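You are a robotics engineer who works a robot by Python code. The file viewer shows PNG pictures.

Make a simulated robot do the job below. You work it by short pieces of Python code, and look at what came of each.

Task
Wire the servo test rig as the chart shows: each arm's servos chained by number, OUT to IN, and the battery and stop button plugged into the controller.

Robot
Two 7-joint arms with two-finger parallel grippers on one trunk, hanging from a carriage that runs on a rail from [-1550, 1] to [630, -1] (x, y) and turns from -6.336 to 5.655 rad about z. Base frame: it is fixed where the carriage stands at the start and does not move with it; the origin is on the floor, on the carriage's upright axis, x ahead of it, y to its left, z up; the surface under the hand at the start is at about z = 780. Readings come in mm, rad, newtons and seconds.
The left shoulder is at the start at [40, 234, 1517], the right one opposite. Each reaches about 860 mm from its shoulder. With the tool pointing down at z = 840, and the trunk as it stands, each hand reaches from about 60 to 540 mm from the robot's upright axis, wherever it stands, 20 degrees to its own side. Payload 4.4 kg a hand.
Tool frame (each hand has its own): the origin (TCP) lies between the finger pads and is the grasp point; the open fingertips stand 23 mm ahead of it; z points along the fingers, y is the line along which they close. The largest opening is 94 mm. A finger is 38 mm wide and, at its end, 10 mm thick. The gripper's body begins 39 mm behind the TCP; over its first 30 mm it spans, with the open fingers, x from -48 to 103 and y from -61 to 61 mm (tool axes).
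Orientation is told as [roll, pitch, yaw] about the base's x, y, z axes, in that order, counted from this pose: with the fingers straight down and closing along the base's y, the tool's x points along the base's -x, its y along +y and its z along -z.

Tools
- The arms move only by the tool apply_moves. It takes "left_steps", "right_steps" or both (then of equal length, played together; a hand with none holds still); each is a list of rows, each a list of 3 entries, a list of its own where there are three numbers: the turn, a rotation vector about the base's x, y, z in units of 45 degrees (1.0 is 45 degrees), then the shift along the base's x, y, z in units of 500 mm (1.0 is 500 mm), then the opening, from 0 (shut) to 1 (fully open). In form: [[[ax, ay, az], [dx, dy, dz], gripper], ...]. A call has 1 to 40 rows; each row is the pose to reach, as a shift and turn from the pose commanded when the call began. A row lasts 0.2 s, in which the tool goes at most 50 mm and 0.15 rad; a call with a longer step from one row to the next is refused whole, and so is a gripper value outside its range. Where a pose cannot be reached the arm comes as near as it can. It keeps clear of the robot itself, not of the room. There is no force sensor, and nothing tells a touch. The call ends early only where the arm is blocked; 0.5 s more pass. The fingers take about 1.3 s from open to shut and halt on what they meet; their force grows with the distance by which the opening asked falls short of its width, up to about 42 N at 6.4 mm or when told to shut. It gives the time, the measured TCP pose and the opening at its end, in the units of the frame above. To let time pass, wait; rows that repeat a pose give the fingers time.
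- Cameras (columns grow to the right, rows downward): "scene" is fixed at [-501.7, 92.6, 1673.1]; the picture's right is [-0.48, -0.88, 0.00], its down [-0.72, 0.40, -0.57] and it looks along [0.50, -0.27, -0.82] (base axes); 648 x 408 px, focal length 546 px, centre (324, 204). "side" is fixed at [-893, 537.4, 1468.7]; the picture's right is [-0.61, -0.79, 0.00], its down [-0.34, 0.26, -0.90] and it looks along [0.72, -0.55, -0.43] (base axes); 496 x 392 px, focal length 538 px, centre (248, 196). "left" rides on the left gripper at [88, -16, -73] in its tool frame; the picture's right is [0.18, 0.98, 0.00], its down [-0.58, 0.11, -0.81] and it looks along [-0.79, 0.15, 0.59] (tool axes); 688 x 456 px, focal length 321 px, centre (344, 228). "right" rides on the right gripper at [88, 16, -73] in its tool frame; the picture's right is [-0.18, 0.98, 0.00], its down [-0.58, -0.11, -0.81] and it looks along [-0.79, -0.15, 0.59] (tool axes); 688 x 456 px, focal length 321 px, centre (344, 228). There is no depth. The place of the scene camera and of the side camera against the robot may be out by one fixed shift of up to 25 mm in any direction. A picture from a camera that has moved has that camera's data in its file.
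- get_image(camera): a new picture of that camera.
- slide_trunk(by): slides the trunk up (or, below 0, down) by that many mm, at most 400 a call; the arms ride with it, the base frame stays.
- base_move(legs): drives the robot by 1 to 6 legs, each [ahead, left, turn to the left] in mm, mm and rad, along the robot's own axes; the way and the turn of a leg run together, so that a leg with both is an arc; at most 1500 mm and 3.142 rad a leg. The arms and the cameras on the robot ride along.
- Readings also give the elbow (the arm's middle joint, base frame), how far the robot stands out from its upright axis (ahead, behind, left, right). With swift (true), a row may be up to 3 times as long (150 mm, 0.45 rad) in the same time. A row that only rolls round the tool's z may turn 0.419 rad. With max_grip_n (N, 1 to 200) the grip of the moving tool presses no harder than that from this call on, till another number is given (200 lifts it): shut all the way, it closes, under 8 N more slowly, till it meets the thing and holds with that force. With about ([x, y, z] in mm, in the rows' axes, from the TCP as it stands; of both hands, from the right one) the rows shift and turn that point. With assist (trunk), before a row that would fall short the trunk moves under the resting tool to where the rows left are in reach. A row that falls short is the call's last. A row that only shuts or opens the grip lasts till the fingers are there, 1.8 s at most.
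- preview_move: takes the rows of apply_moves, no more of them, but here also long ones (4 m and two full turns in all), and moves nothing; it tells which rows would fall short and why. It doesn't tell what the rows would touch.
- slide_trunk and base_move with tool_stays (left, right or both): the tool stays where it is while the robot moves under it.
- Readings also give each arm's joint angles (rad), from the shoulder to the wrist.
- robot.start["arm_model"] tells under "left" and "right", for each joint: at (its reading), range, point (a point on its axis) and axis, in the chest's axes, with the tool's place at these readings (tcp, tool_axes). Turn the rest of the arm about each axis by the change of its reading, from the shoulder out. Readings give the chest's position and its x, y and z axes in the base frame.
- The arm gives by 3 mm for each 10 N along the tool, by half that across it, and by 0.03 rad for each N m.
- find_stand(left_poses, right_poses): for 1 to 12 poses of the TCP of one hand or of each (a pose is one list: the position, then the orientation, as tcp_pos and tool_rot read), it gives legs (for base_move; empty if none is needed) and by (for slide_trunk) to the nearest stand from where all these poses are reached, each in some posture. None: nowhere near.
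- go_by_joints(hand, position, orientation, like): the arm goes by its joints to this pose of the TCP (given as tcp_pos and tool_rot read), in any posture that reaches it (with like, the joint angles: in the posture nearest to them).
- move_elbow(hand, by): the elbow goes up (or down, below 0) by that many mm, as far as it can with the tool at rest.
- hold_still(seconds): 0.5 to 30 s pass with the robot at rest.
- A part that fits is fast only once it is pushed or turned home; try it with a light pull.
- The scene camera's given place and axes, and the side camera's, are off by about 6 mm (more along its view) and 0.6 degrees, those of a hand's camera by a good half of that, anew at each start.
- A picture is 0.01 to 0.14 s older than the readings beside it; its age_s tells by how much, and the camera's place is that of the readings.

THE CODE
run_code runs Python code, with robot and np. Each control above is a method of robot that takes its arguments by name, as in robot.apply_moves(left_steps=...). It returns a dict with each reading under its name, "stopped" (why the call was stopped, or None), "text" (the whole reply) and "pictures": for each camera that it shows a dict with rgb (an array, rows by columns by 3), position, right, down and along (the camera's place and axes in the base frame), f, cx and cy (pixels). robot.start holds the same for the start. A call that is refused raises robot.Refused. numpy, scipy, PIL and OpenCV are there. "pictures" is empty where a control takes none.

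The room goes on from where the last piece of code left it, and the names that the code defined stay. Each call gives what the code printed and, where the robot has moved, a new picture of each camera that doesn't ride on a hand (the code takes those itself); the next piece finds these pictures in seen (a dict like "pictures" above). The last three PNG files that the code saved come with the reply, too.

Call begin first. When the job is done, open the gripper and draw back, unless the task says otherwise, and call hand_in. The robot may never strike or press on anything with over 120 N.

Request:
begin()

```text
The code runs in /workdir/runs/start0.
t: 0.0
left_tcp_pos: [445.8, -45.4, 1117.4]
left_tool_rot: [0.001, -0.001, -0.001]
left_grip_width: 93.9
left_joint angles: [0.52, -0.03, -0.852, 1.538, 0.386, -1.894, 0.916]
left_elbow: [242.7, 197.5, 1205.3]
right_tcp_pos: [248.1, -286.0, 1123.2]
right_tool_rot: [0.001, -0.001, 0.001]
right_grip_width: 93.8
right_joint angles: [-0.347, 0.333, 0.007, 2.398, 0.351, -2.009, 0.264]
right_elbow: [-49.1, -358.8, 1174.2]
trunk travel left (down, up): [-654.0, 116.0]
robot x, y, heading: [0.7, -0.6, -0.005]
stands out: [501.0, 124.0, 302.0, 425.0]
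chest position: [-1.0, 0.3, 1517.6]
chest axes: [[1.0, 0.0, 0.0], [0.0, 1.0, 0.0], [0.0, 0.0, 1.0]]
at 0 s; pictures: scene, side
```

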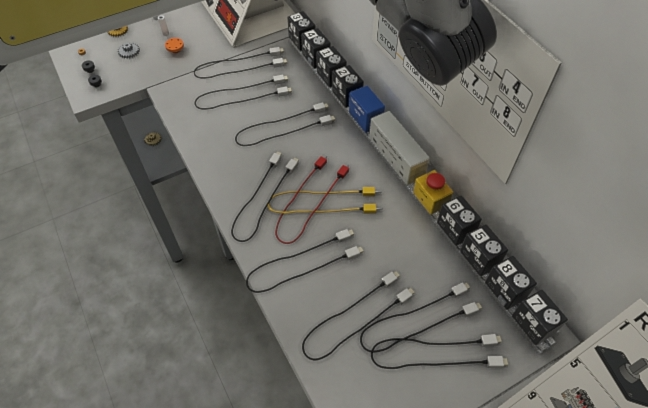

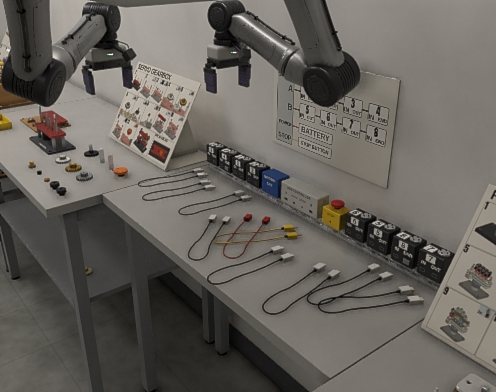

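```python
from PIL import Image
import json
print(robot.start.keys())
print(robot.start['text'])
print(robot.start['arm_model'])
def save(p,name,scale=1):
    im=Image.fromarray(p['rgb'] if isinstance(p,dict) else p)
    if scale!=1: im=im.resize((int(im.width*scale),int(im.height*scale)),Image.LANCZOS)
    im.save(name)
r=robot.get_image(camera='left'); print(r.keys()); print(r['text'])
L=r['pictures']['left']
R=robot.get_image(camera='right')['pictures']['right']
print({k:v for k,v in L.items() if k!='rgb'})
save(L,'l.png',2); save(R,'r.png',2)
save(robot.start['pictures']['side'],'side.png',3)
```

```text
dict_keys(['stopped', 'text', 't', 'left_tcp_pos', 'left_tool_rot', 'left_grip_width', 'left_joint angles', 'left_elbow', 'right_tcp_pos', 'right_tool_rot', 'right_grip_width', 'right_joint angles', 'right_elbow', 'trunk travel left (down, up)', 'robot x, y, heading', 'stands out', 'chest position', 'chest axes', 'pictures', 'arm_model'])
t: 0.0
left_tcp_pos: [445.8, -45.4, 1117.4]
left_tool_rot: [0.001, -0.001, -0.001]
left_grip_width: 93.9
left_joint angles: [0.52, -0.03, -0.852, 1.538, 0.386, -1.894, 0.916]
left_elbow: [242.7, 197.5, 1205.3]
right_tcp_pos: [248.1, -286.0, 1123.2]
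right_tool_rot: [0.001, -0.001, 0.001]
right_grip_width: 93.8
right_joint angles: [-0.347, 0.333, 0.007, 2.398, 0.351, -2.009, 0.264]
right_elbow: [-49.1, -358.8, 1174.2]
trunk travel left (down, up): [-654.0, 116.0]
robot x, y, heading: [0.7, -0.6, -0.005]
stands out: [501.0, 124.0, 302.0, 425.0]
chest position: [-1.0, 0.3, 1517.6]
chest axes: [[1.0, 0.0, 0.0], [0.0, 1.0, 0.0], [0.0, 0.0, 1.0]]
{'left': {'at': [0.52063, -0.02967, -0.85155, 1.53711, 0.38642, -1.89421, 0.91682], 'range': [[-1.15192, 2.96706], [-0.40143, 2.56563], [-2.56563, 2.56563], [0.03491, 2.51327], [-2.86234, 2.86234], [-2.00713, 2.00713], [-3.00197, 3.00197]], 'point': [[40.0, 161.4, 0.0], [40.0, 234.4, 0.0], [95.9, 231.0, -97.4], [243.7, 199.8, -313.9], [318.8, 121.2, -308.2], [446.5, -45.3, -237.9], [446.5, -45.3, -292.9]], 'axis': [[0.0, -1.0, 0.0], [0.8675, 0.0, 0.4974], [-0.4972, 0.0296, 0.8671], [-0.6623, -0.6586, -0.3573], [-0.5769, 0.7525, -0.3177], [-0.7936, -0.6084, 0.0], [0.0, 0.0, 1.0]], 'slides': [False, False, False, False, False, False, False], 'tcp': [446.5, -45.3, -399.9], 'tool_axes': [[-1.0, -0.0001, 0.0], [-0.0001, 1.0, 0.0], [0.0, 0.0, -1.0]]}, 'right': {'at': [-0.34784, 0.33388, 0.00733, 2.39808, 0.35011, -2.00957, 0.26424], 'range': [[-1.15192, 2.96706], [-0.40143, 2.56563], [-2.56563, 2.56563], [0.03491, 2.51327], [-2.86234, 2.86234], [-2.00713, 2.00713], [-3.00197, 3.00197]], 'point': [[40.0, -161.4, 0.0], [40.0, -234.3, 0.0], [3.8, -271.2, -99.8], [-51.2, -357.3, -343.2], [54.7, -339.7, -325.6], [248.1, -287.4, -231.6], [248.1, -287.4, -286.6]], 'axis': [[0.0, -1.0, 0.0], [-0.9401, 0.0, 0.3408], [-0.322, -0.3276, -0.8882], [0.1048, -0.9448, 0.3105], [0.8739, 0.2365, 0.4246], [0.2612, -0.9653, -0.0001], [-0.0002, 0.0, -1.0]], 'slides': [False, False, False, False, False, False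, False], 'tcp': [248.1, -287.4, -393.6], 'tool_axes': [[-1.0, 0.0, 0.0002], [0.0, 1.0, 0.0], [-0.0002, 0.0, -1.0]]}}
dict_keys(['stopped', 'text', 'taken', 'pictures'])
taken
{'position': array([ 358.7,  -61.6, 1188.5]), 'right': array([-1.851e-01,  9.827e-01,  6.000e-04]), 'down': array([0.582 , 0.1091, 0.8058]), 'along': array([ 0.7918,  0.1496, -0.5921]), 'f': 320.8, 'cx': 344.0, 'cy': 228.0, 'age_s': 0.021}
at 0 s; pictures: l.png, r.png, side.png
```

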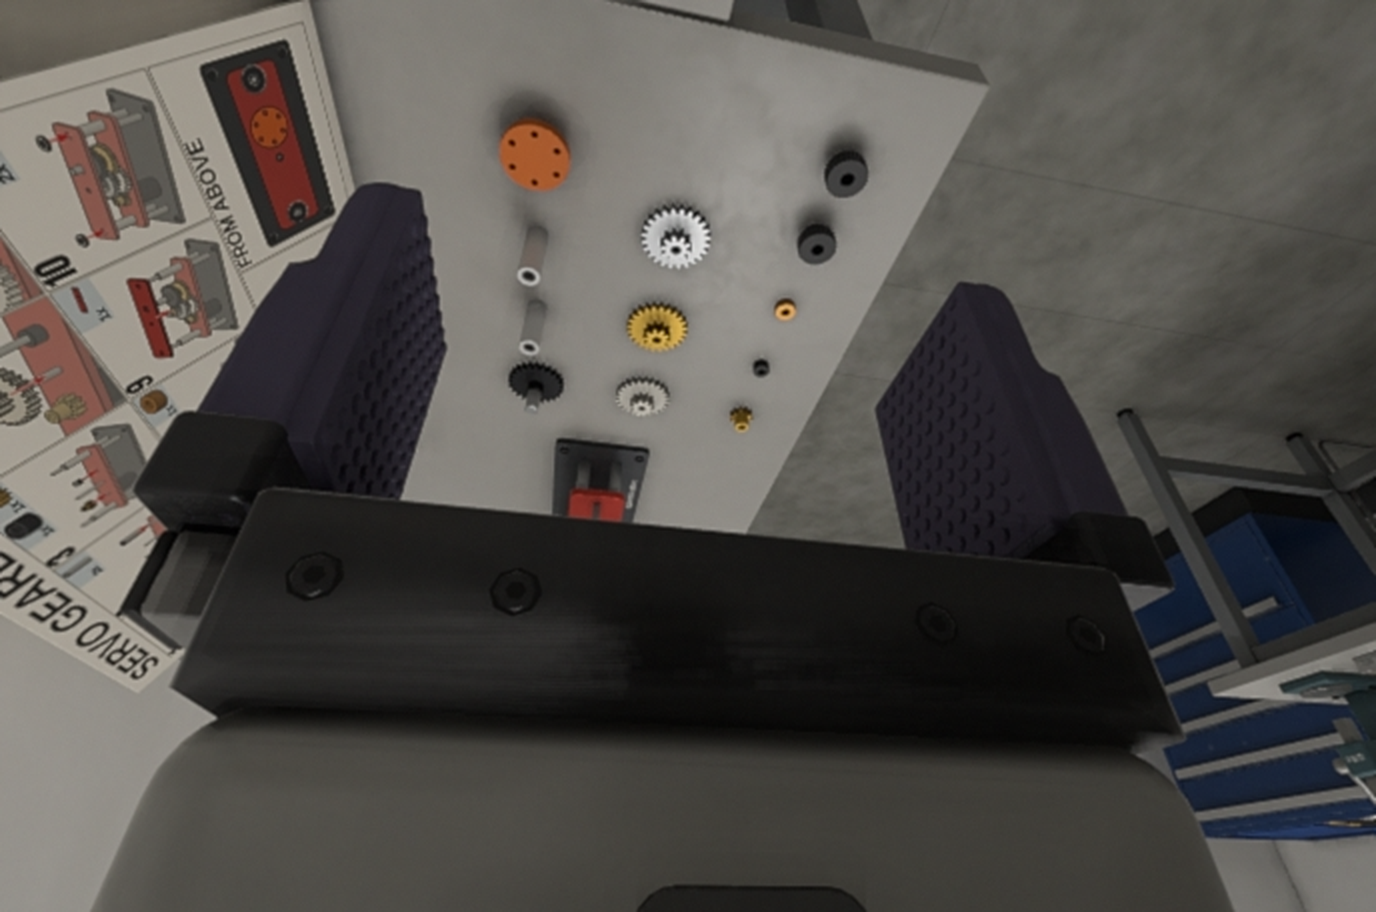

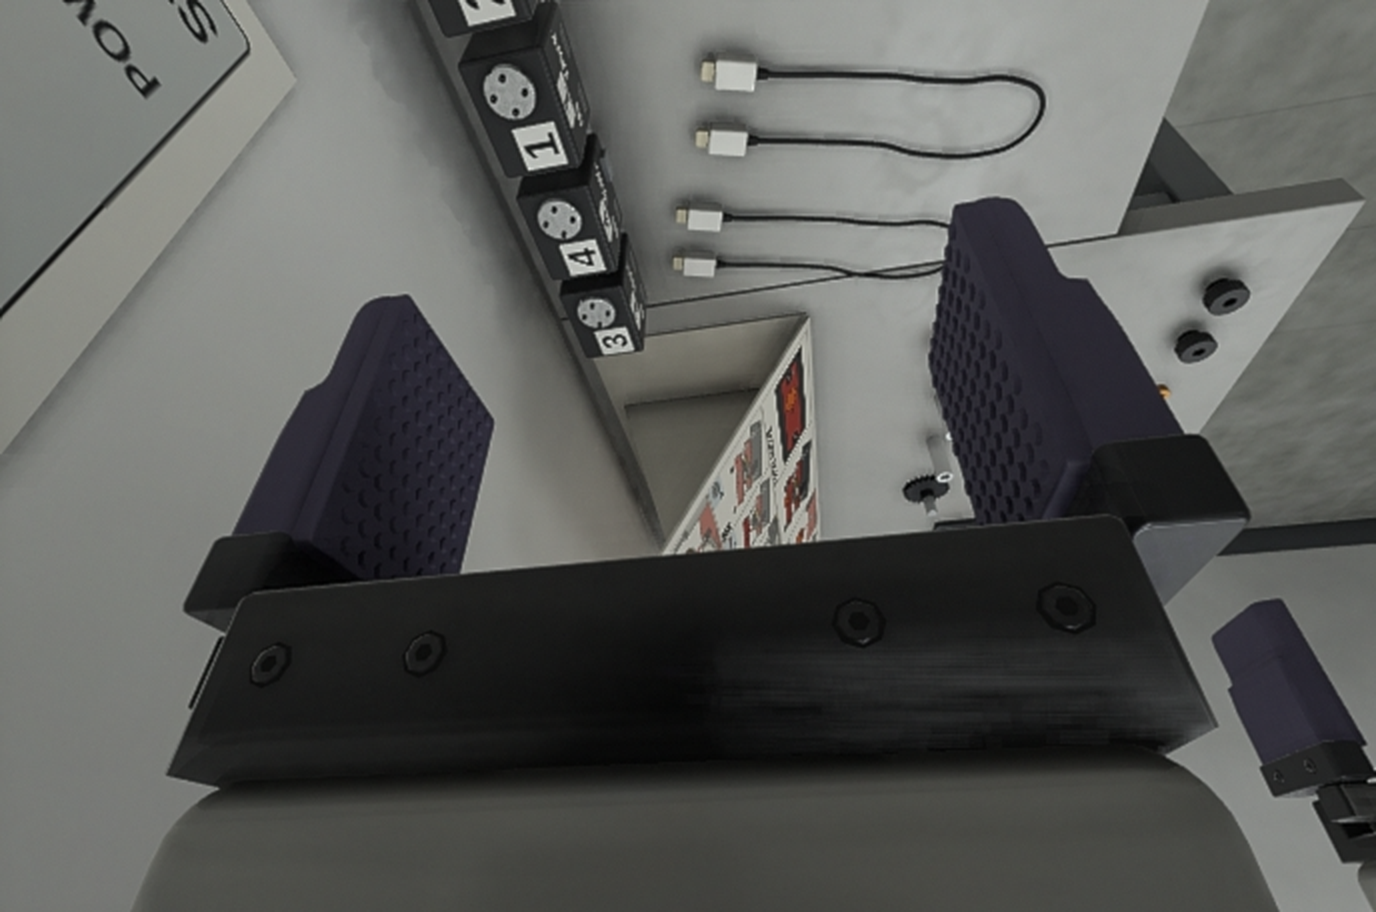

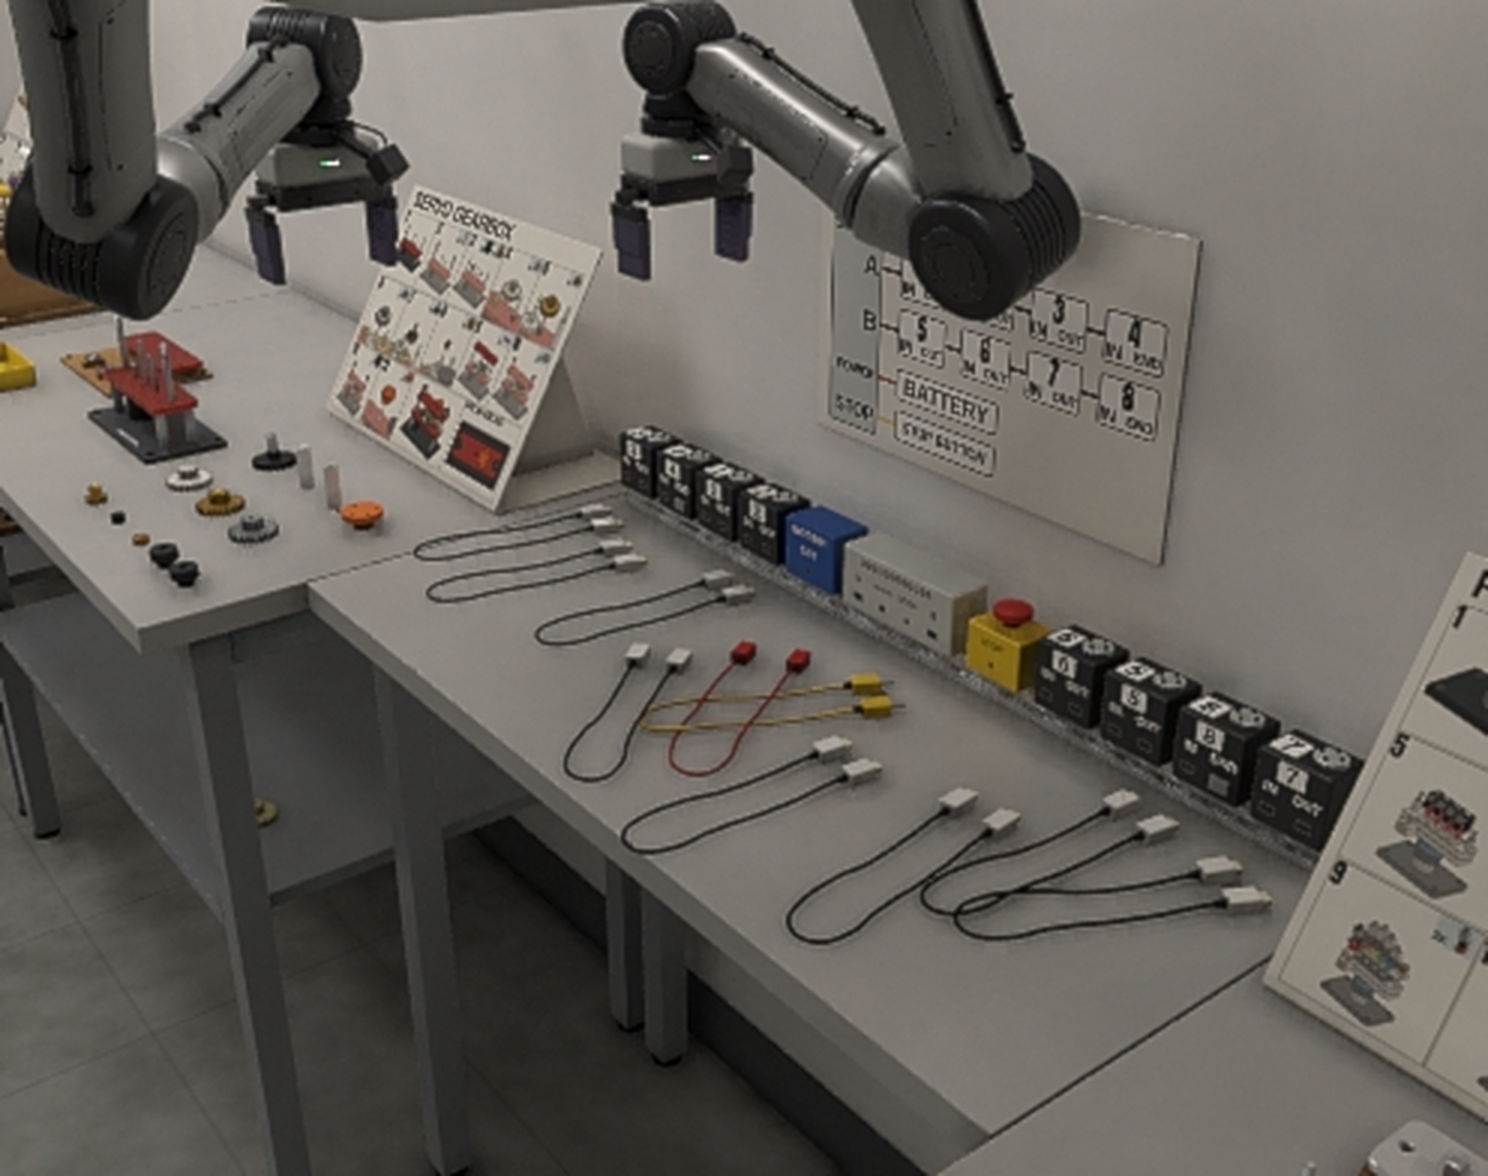

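```python
S=robot.start['pictures']['scene']; D=robot.start['pictures']['side']
for c in (S,D): print({k:v for k,v in c.items() if k!='rgb'})
def ray(c,u,v):
    d=np.array(c['along'])+np.array(c['right'])*(u-c['cx'])/c['f']+np.array(c['down'])*(v-c['cy'])/c['f']
    return np.array(c['position'],float),d/np.linalg.norm(d)
def onplane(c,u,v,val,ax=2):
    o,d=ray(c,u,v); return o+d*(val-o[ax])/d[ax]
def proj(c,P):
    q=np.asarray(P,float)-c['position']; z=q@c['along']
    return np.array([c['cx']+c['f']*(q@c['right'])/z,c['cy']+c['f']*(q@c['down'])/z])
def tri(obs):
    A=np.zeros((3,3));b=np.zeros(3)
    for c,u,v in obs:
        o,d=ray(c,u,v);M=np.eye(3)-np.outer(d,d);A+=M;b+=M@o
    P=np.linalg.solve(A,b)
    return P,[np.round(proj(c,P)-[u,v],1) for c,u,v in obs]
np.set_printoptions(precision=2,suppress=True,linewidth=160)
print('stop',tri([(S,436,180),(D,1013/3,608/3)]))
print('yellow',tri([(S,369,190),(D,863/3,683/3)]))
print('red',tri([(S,321,161),(D,743/3,652/3)]))
print('w',tri([(S,496,361),(D,1243/3,897/3)]))
print('w',tri([(S,276,51),(D,594/3,511/3)]))
save(S,'scene.png',3)
```

```text
{'position': array([-501.7,   92.6, 1673.1]), 'right': array([-0.4825, -0.8759,  0.    ]), 'down': array([-0.7205,  0.3969, -0.5686]), 'along': array([ 0.4981, -0.2744, -0.8226]), 'f': 545.6, 'cx': 324.0, 'cy': 204.0, 'age_s': 0.074}
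{'position': array([-893. ,  537.4, 1468.7]), 'right': array([-0.6076, -0.7943,  0.    ]), 'down': array([-0.3418,  0.2615, -0.9027]), 'along': array([ 0.7169, -0.5484, -0.4303]), 'f': 538.5, 'cx': 248.0, 'cy': 196.0, 'age_s': 0.051}
stop (array([ -67.39, -380.1 ,  871.59]), [array([-1. , -0.3]), array([0.8, 0.1])])
yellow (array([  22.3, -296.4,  788.5]), [array([-1.2, -0.4]), array([1. , 0.2])])
red (array([ 134.45, -249.16,  787.3 ]), [array([-0.6, -0.3]), array([0.5, 0.1])])
w (array([-376.83, -294.03,  796.  ]), [array([-1.3, -0.5]), array([1.1, 0. ])])
w (array([ 489.98, -317.78,  789.18]), [array([-0.7, -0.3]), array([0.5, 0.2])])
at 0 s; pictures: scene.png
```

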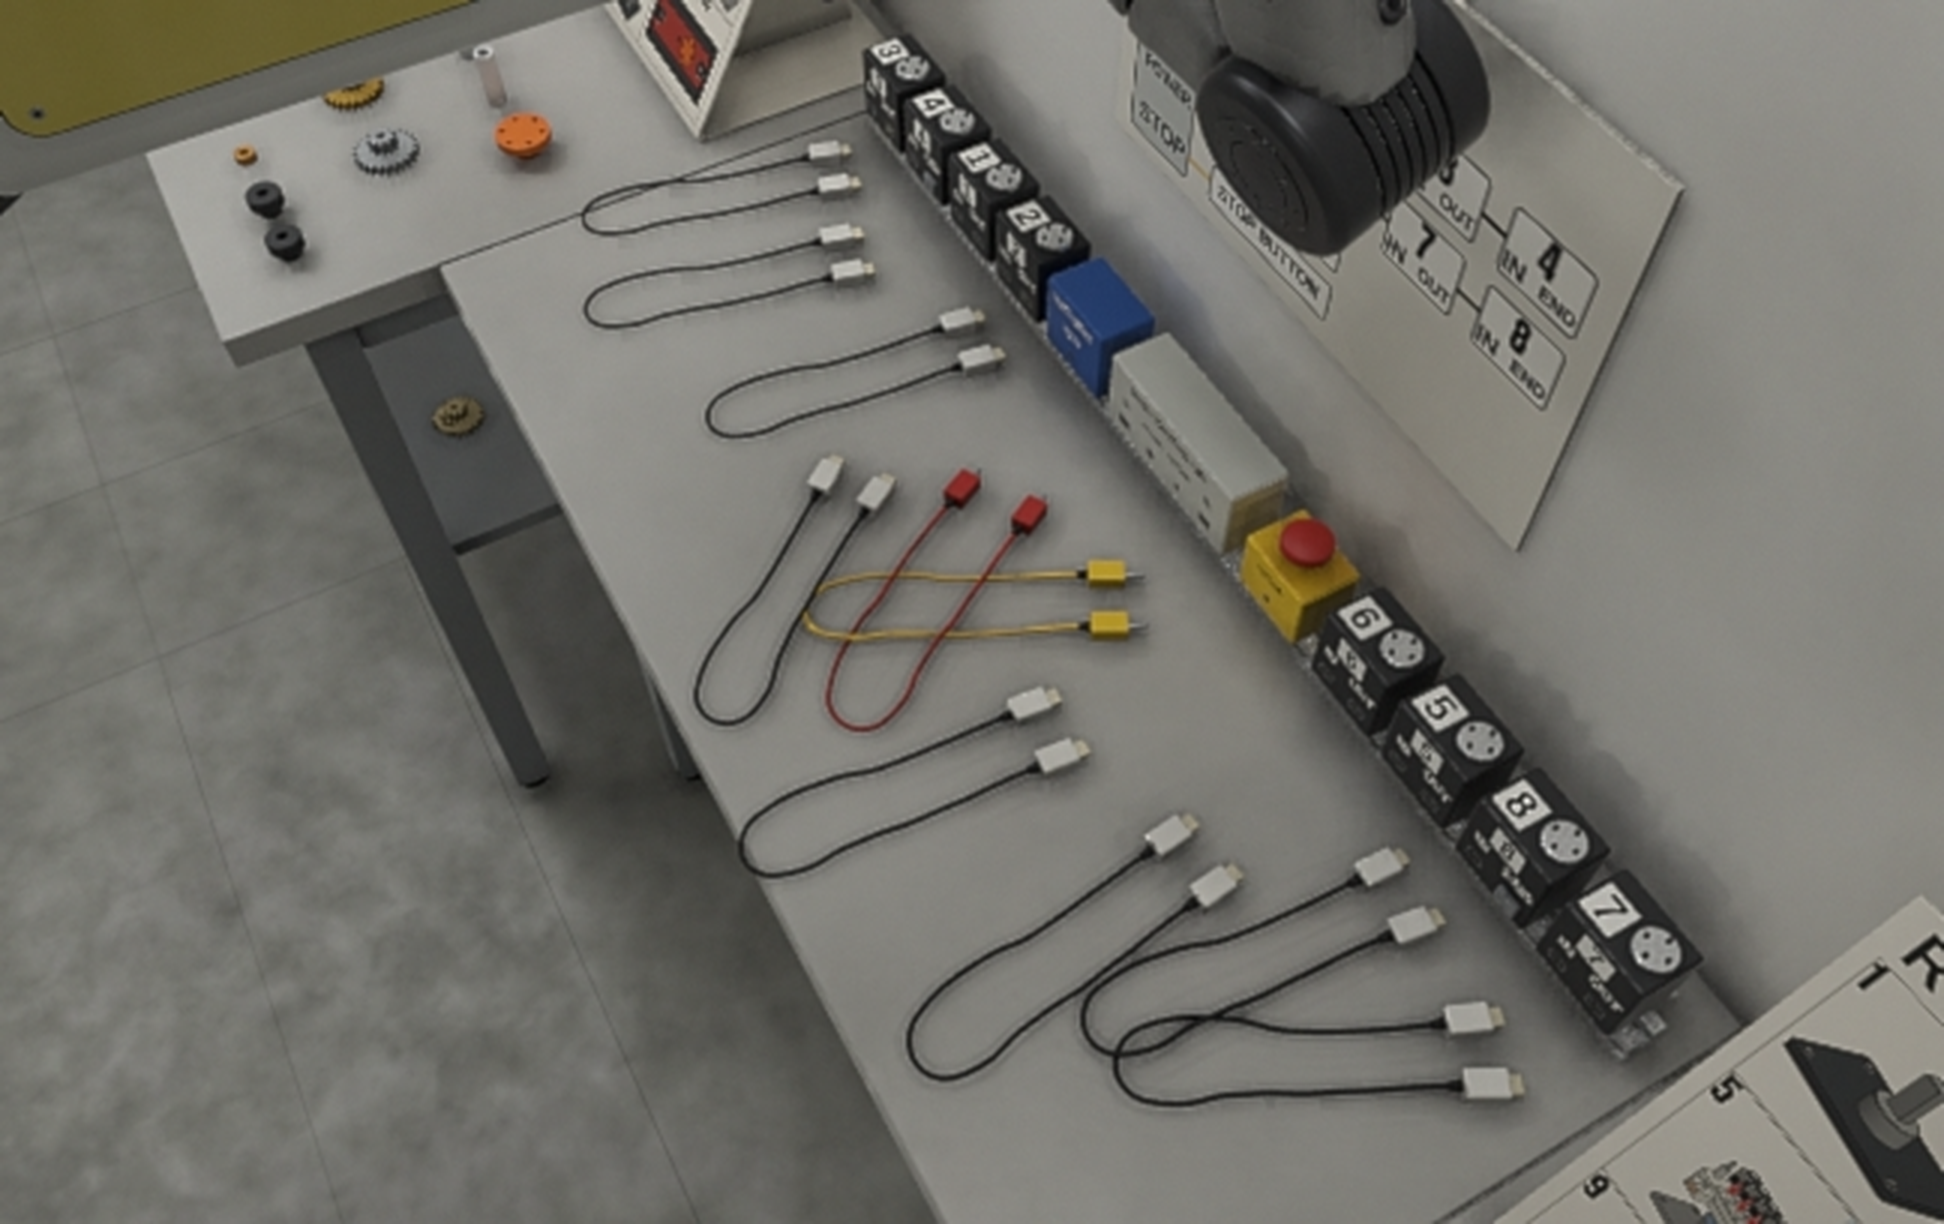

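```python
import cv2
print('chart TR',tri([(S,1683/3,187/3),(D,1201/3,238/3)]))
print('chart BR',tri([(S,1519/3,549/3),(D,1161/3,563/3)]))
print('table corner',tri([(S,443/3,266/3),(D,310/3,583/3)]))
print('easel corner',tri([(S,700/3,137/3),(D,498/3,511/3)]))
print('easel2 top',tri([(S,1922/3,898/3),(D,1470/3,553/3)]))
def ortho(c,z,x0,x1,y0,y1,s=1.5):
    # picture: as seen facing the wall: left=+x, up=-y
    xs=np.arange(x1,x0,-1/s); ys=np.arange(y0,y1,1/s)
    X,Y=np.meshgrid(xs,ys); Q=np.stack([X,Y,np.full_like(X,z)],-1)-c['position']
    zz=Q@c['along']; u=c['cx']+c['f']*(Q@c['right'])/zz; v=c['cy']+c['f']*(Q@c['down'])/zz
    u[zz<1]=-10
    im=cv2.remap(c['rgb'],(u-0.5).astype(np.float32),(v-0.5).astype(np.float32),cv2.INTER_CUBIC)
    return im
def grid(im,x0,x1,y0,y1,s,step=100):
    im=im.copy()
    for x in np.arange(np.ceil(x0/step)*step,x1,step):
        u=int((x1-x)*s); cv2.line(im,(u,0),(u,12),(255,0,0),1); cv2.putText(im,str(int(x)),(u+2,24),0,0.45,(255,0,0),1)
        for y in np.arange(np.ceil(y0/step)*step,y1,step):
            cv2.drawMarker(im,(u,int((y-y0)*s)),(0,160,255),0,7,1)
    for y in np.arange(np.ceil(y0/step)*step,y1,step):
        v=int((y-y0)*s); cv2.line(im,(0,v),(12,v),(255,0,0),1); cv2.putText(im,str(int(y)),(14,v+4),0,0.45,(255,0,0),1)
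    return im
save(grid(ortho(S,785,-550,650,-500,50),-550,650,-500,50,1.5),'o.png')
```

```text
chart TR (array([-160.49, -447.59, 1190.68]), [array([-1.6, -0.2]), array([ 1. , -0.1])])
chart BR (array([-161.03, -447.22,  928.61]), [array([-1.4, -0.3]), array([ 1., -0.])])
table corner (array([522.34,  -2.5 , 781.61]), [array([-0.2, -0.1]), array([0.1, 0.1])])
easel corner (array([ 558.12, -235.79,  788.04]), [array([-0., -0.]), array([0., 0.])])
easel2 top (array([-438.32, -384.79, 1054.09]), [array([-1.9, -0.4]), array([ 1.2, -0.2])])
at 0 s; pictures: o.png
```

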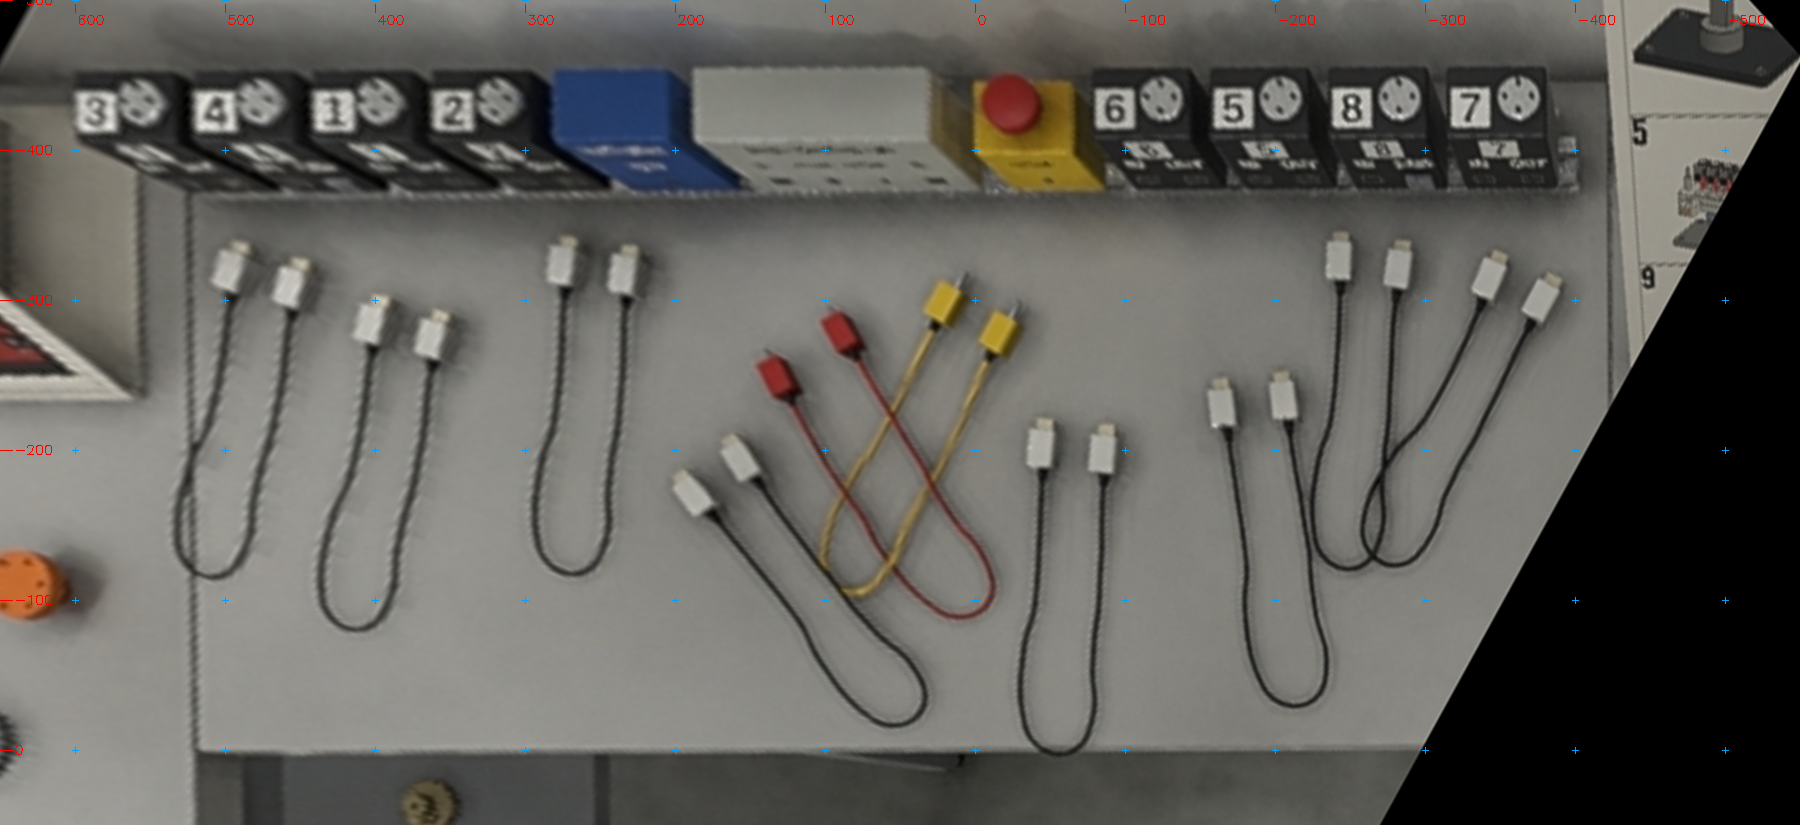

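```python
from scipy.spatial.transform import Rotation as Rot
import time
R0=np.diag([-1.,1,-1])
ST=dict(robot.start)
def upd(r):
    global ST
    if 'left_tcp_pos' in r: ST=r
    if r.get('stopped'): print('STOPPED:',r['stopped'])
    return r
def rpy2R(rpy): return Rot.from_euler('xyz',rpy).as_matrix()@R0
def R2rpy(R): return Rot.from_matrix(R@R0.T).as_euler('xyz')
def pose(h): return np.array(ST[h+'_tcp_pos'],float),rpy2R(ST[h+'_tool_rot'])
GR={'left':1.0,'right':1.0}
def show():
    for h in ('left','right'):
        print(h,ST[h+'_tcp_pos'],ST[h+'_tool_rot'],'w',ST[h+'_grip_width'],'q',ST[h+'_joint angles'],'el',ST[h+'_elbow'])
    print('t',ST['t'],'base',ST['robot x, y, heading'],'out',ST['stands out'],'chest',ST['chest position'])
def rows_to(h,P,R=None,g=None,step=35,astep=0.11,n=None):
    p0,r0=pose(h)
    if R is None: R=r0
    d=np.asarray(P,float)-p0; rv=Rot.from_matrix(R@r0.T).as_rotvec()
    if n is None: n=int(max(1,np.ceil(np.linalg.norm(d)/step),np.ceil(np.linalg.norm(rv)/astep)))
    if g is None: g=GR[h]
    return [[list(rv*(i/n)/(np.pi/4)),list(d*(i/n)/500),float(g)] for i in range(1,n+1)]
for h,s in (('left',1),('right',-1)):
    r=robot.preview_move(**{h+'_steps':rows_to(h,[200,s*190,1080],rpy2R([0,-0.4,0]))})
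    print(h,r['text'])
```

```text
left every row is in reach
right every row is in reach
at 0 s; pictures: scene, side
```

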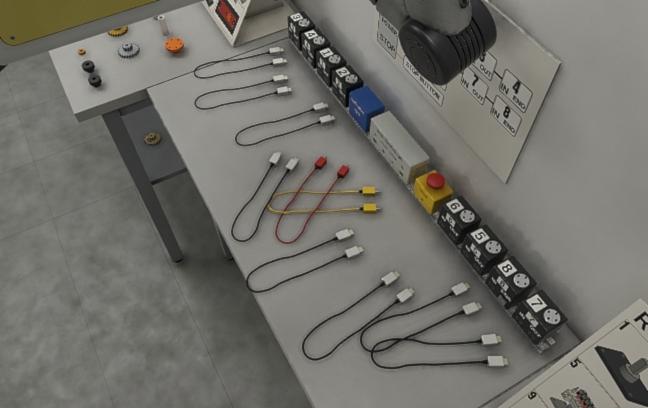

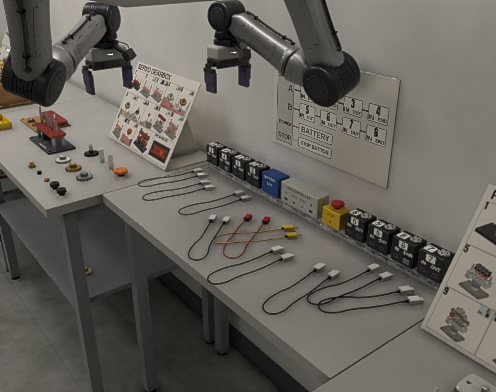

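```python
def go(h,P,R=None,g=None,**kw):
    extra={k:kw.pop(k) for k in ('max_grip_n','assist') if k in kw}
    rows=rows_to(h,P,R,g,**kw)
    if g is not None: GR[h]=g
    r=upd(robot.apply_moves(**{h+'_steps':rows},**extra))
    return r
r=go('left',[220,190,1080],rpy2R([0,-0.4,0])); print(r['text'])
r=upd(robot.move_elbow(hand='right',by=-15)); show()
r=go('right',[245,-260,1110],rpy2R([0,-0.1,0])); show()
```

```text
t: 2.5
left_tcp_pos: [220.7, 189.4, 1079.4]
left_tool_rot: [-0.003, -0.397, -0.002]
left_grip_width: 93.9
left_joint angles: [-0.164, 0.789, -0.93, 2.402, -0.068, -1.47, 1.14]
left_elbow: [11.9, 482.4, 1234.9]
right_tcp_pos: [248.2, -286.3, 1123.2]
right_tool_rot: [0.001, -0.001, 0.001]
right_grip_width: 93.8
right_joint angles: [-0.347, 0.333, 0.007, 2.398, 0.351, -2.009, 0.264]
right_elbow: [-49.1, -358.8, 1174.2]
left joints allow a turn about the tool's z of: [5.236, -2.967]
trunk travel left (down, up): [-654.0, 116.0]
robot x, y, heading: [0.7, -0.6, -0.005]
stands out: [298.0, 123.0, 562.0, 425.0]
chest position: [-0.9, 0.1, 1517.6]
chest axes: [[1.0, -0.0001, 0.0002], [0.0001, 1.0, -0.0003], [-0.0002, 0.0003, 1.0]]
left [220.5, 189.6, 1079.4] [-0.002, -0.397, -0.002] w 93.9 q [-0.164, 0.787, -0.93, 2.402, -0.068, -1.471, 1.14] el [11.9, 482.4, 1234.9]
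right [248.2, -286.0, 1123.2] [0.001, -0.001, 0.001] w 93.8 q [-0.347, 0.333, 0.007, 2.398, 0.351, -2.009, 0.264] el [-49.1, -358.8, 1174.2]
t 3.0 base [0.7, -0.6, -0.005] out [297.0, 124.0, 562.0, 425.0] chest [-1.0, 0.3, 1517.6]
left [220.5, 189.8, 1079.4] [-0.001, -0.395, -0.001] w 93.9 q [-0.164, 0.787, -0.93, 2.402, -0.068, -1.471, 1.14] el [14.6, 481.6, 1236.4]
right [245.3, -261.8, 1110.1] [-0.005, -0.101, 0.0] w 93.8 q [-0.407, 0.302, -0.075, 2.417, 0.229, -1.868, 0.284] el [-74.9, -343.2, 1175.3]
t 3.7 base [0.7, -0.6, -0.005] out [288.0, 147.0, 562.0, 409.0] chest [-1.1, 0.4, 1517.6]
at 4 s; pictures: scene, side
```

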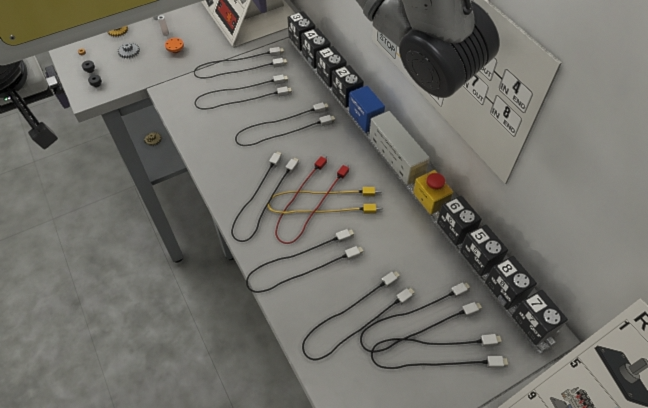

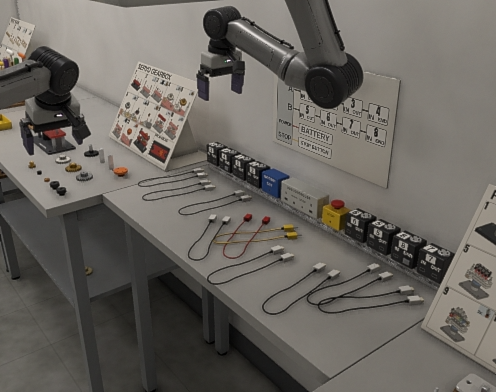

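```python
r=upd(robot.move_elbow(hand='left',by=-50)); show()
r=go('right',[235,-230,1095],rpy2R([0,-0.25,0])); show()
if ST['stands out'][3]<415:
    r=go('right',[220,-190,1080],rpy2R([0,-0.4,0])); show()
```

```text
left [222.3, 190.3, 1079.0] [0.001, -0.395, -0.003] w 93.9 q [-0.546, 0.38, -0.412, 2.4, -0.126, -1.414, 0.559] el [-116.6, 363.7, 1202.2]
right [245.6, -261.7, 1110.2] [-0.005, -0.101, 0.0] w 93.8 q [-0.407, 0.302, -0.073, 2.416, 0.23, -1.868, 0.283] el [-70.6, -343.3, 1175.8]
t 5.2 base [0.7, -0.6, -0.005] out [288.0, 197.0, 437.0, 409.0] chest [-0.9, 0.6, 1517.7]
left [222.1, 189.4, 1078.5] [0.001, -0.396, -0.001] w 93.9 q [-0.545, 0.38, -0.415, 2.4, -0.127, -1.414, 0.56] el [-116.6, 363.7, 1202.2]
right [233.6, -229.7, 1094.6] [0.005, -0.247, -0.003] w 93.8 q [-0.517, 0.262, -0.164, 2.428, 0.073, -1.63, 0.305] el [-111.9, -324.8, 1185.0]
t 6.0 base [0.7, -0.6, -0.005] out [268.0, 196.0, 436.0, 391.0] chest [-0.9, 0.2, 1517.7]
left [221.9, 189.3, 1078.5] [0.0, -0.396, -0.002] w 93.9 q [-0.545, 0.38, -0.415, 2.4, -0.127, -1.414, 0.56] el [-116.6, 363.7, 1202.2]
right [220.4, -189.9, 1080.8] [0.001, -0.4, -0.001] w 93.8 q [-0.614, 0.202, -0.284, 2.403, -0.138, -1.384, 0.347] el [-147.8, -302.2, 1199.9]
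t 6.8 base [0.7, -0.6, -0.005] out [248.0, 224.0, 436.0, 367.0] chest [-1.0, 0.2, 1517.7]
at 7 s; pictures: scene, side
```

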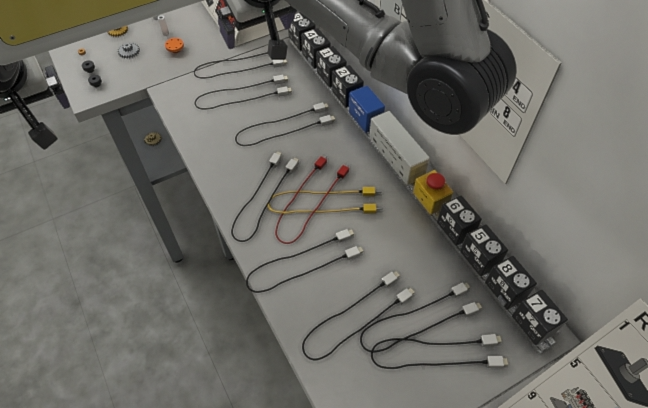

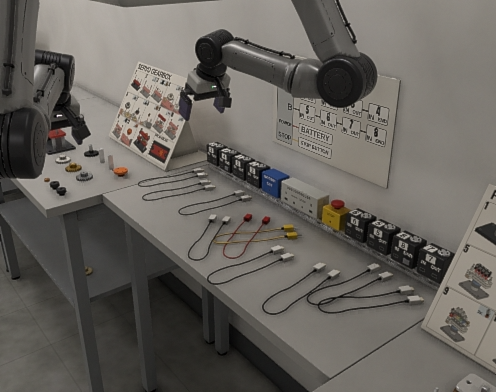

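```python
r=upd(robot.base_move(legs=[[0,0,-np.pi/2+0.005]])); show()
def img(h):
    p=robot.get_image(camera=h)['pictures'][h]
    return p
def saveup(p,name,scale=2):
    im=Image.fromarray(p['rgb'][::-1,::-1]); im=im.resize((int(im.width*scale),int(im.height*scale)),Image.LANCZOS); im.save(name)
L=img('left');R=img('right'); saveup(L,'l.png'); saveup(R,'r.png')
```

```text
left [193.3, -216.8, 1079.1] [0.0, -0.396, -1.556] w 93.9 q [-0.545, 0.38, -0.415, 2.4, -0.127, -1.414, 0.56] el [361.5, 124.6, 1201.2]
right [-186.6, -225.2, 1079.3] [0.004, -0.4, -1.554] w 93.8 q [-0.614, 0.202, -0.284, 2.403, -0.136, -1.382, 0.347] el [-306.1, 142.0, 1198.6]
t 10.8 base [2.4, -0.5, -1.552] out [248.0, 224.0, 436.0, 367.0] chest [-1.0, 0.3, 1517.7]
at 11 s; pictures: scene, side, l.png, r.png
```

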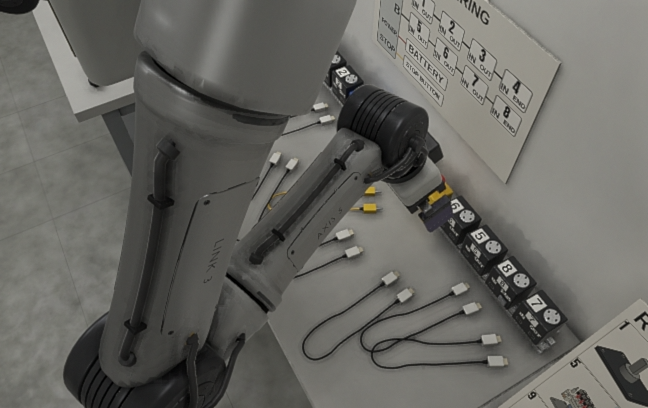

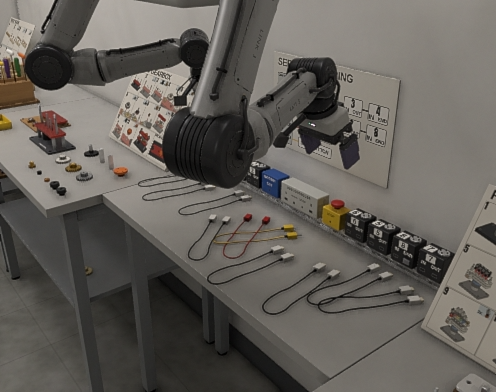

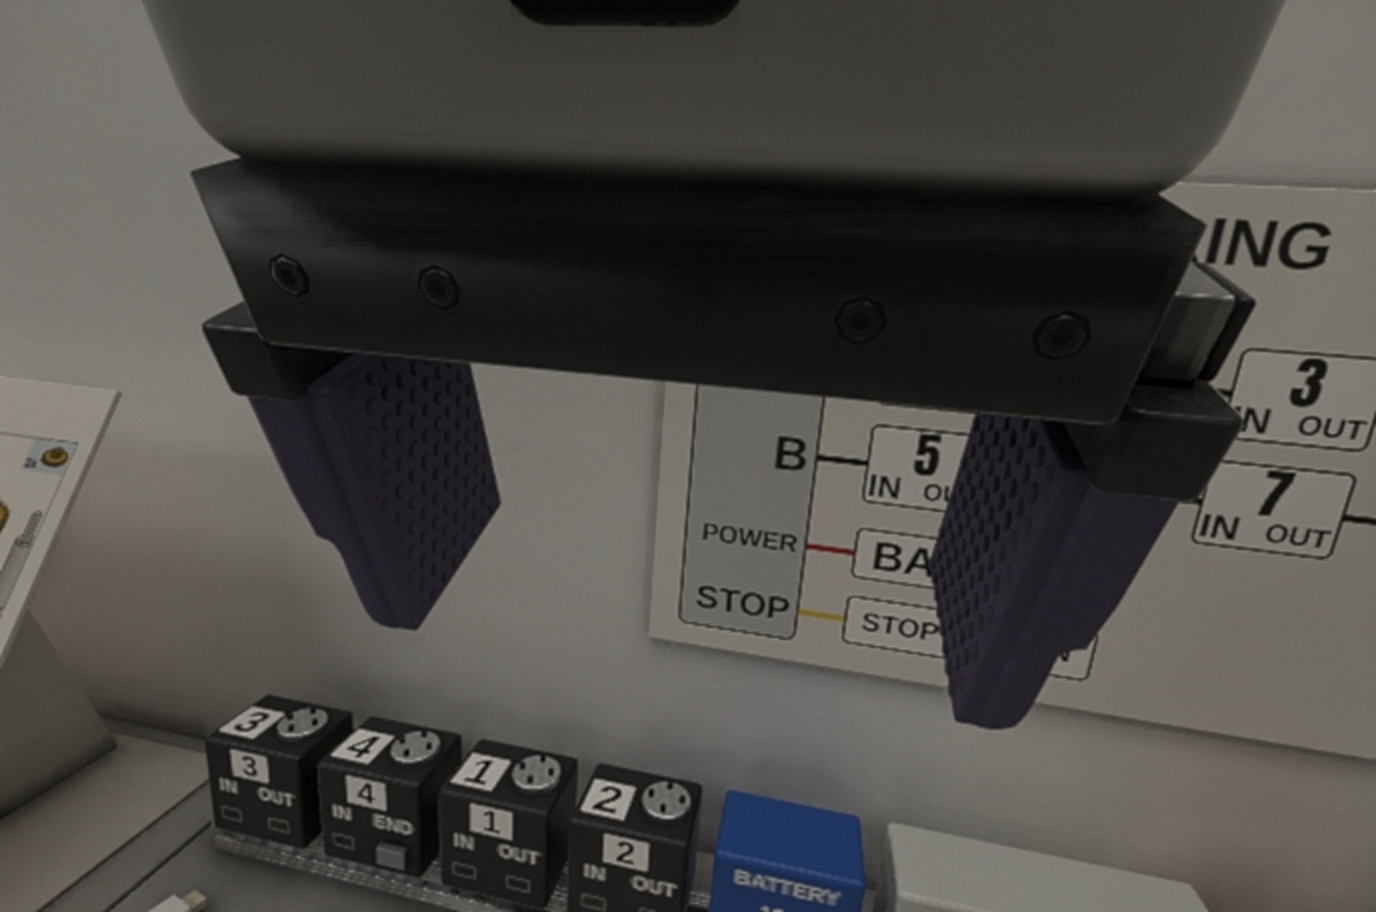

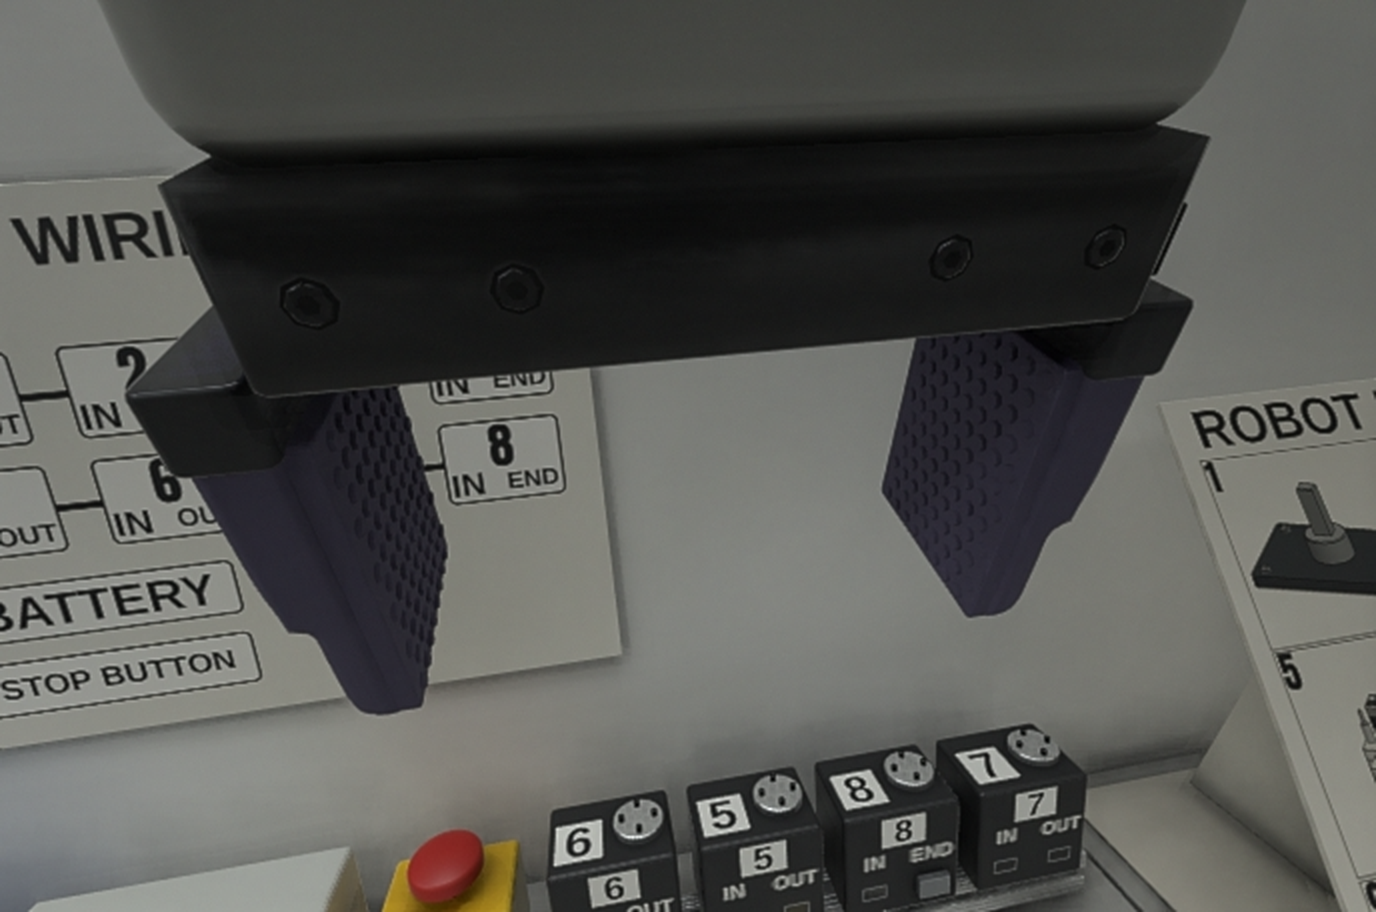

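```python
def ori(tilt=0,yaw=0,roll=0):
    return rpy2R([np.radians(roll),-np.radians(tilt),-np.pi/2+np.radians(yaw)])
VIEWS=[]
def snap(h,tag=''):
    p=dict(img(h)); P,R=pose(h); p.update(h=h,P=P,R=R,tag=tag,w=ST[h+'_grip_width'],id=len(VIEWS)); VIEWS.append(p); return p
Sx=seen['scene']['rgb'][0:190,360:580]; save(Sx,'chart.png',5)
r=go('left',[100,-250,900],ori(5)); r=go('right',[-200,-250,900],ori(5)); show()
L=snap('left');R=snap('right'); saveup(L,'l.png'); saveup(R,'r.png')
```

```text
left [103.0, -248.7, 899.7] [-0.003, -0.09, -1.569] w 93.9 q [-0.271, 0.115, -0.525, 1.682, -0.084, -1.312, 0.538] el [257.8, 37.4, 1149.2]
right [-200.7, -247.8, 899.4] [0.006, -0.087, -1.569] w 93.8 q [-0.379, 0.169, -0.251, 1.766, 0.038, -1.271, 0.305] el [-294.1, 64.8, 1160.7]
t 14.0 base [2.4, -0.5, -1.552] out [294.0, 139.0, 331.0, 354.0] chest [-1.0, 0.4, 1517.8]
at 14 s; pictures: scene, side, chart.png, l.png, r.png
```

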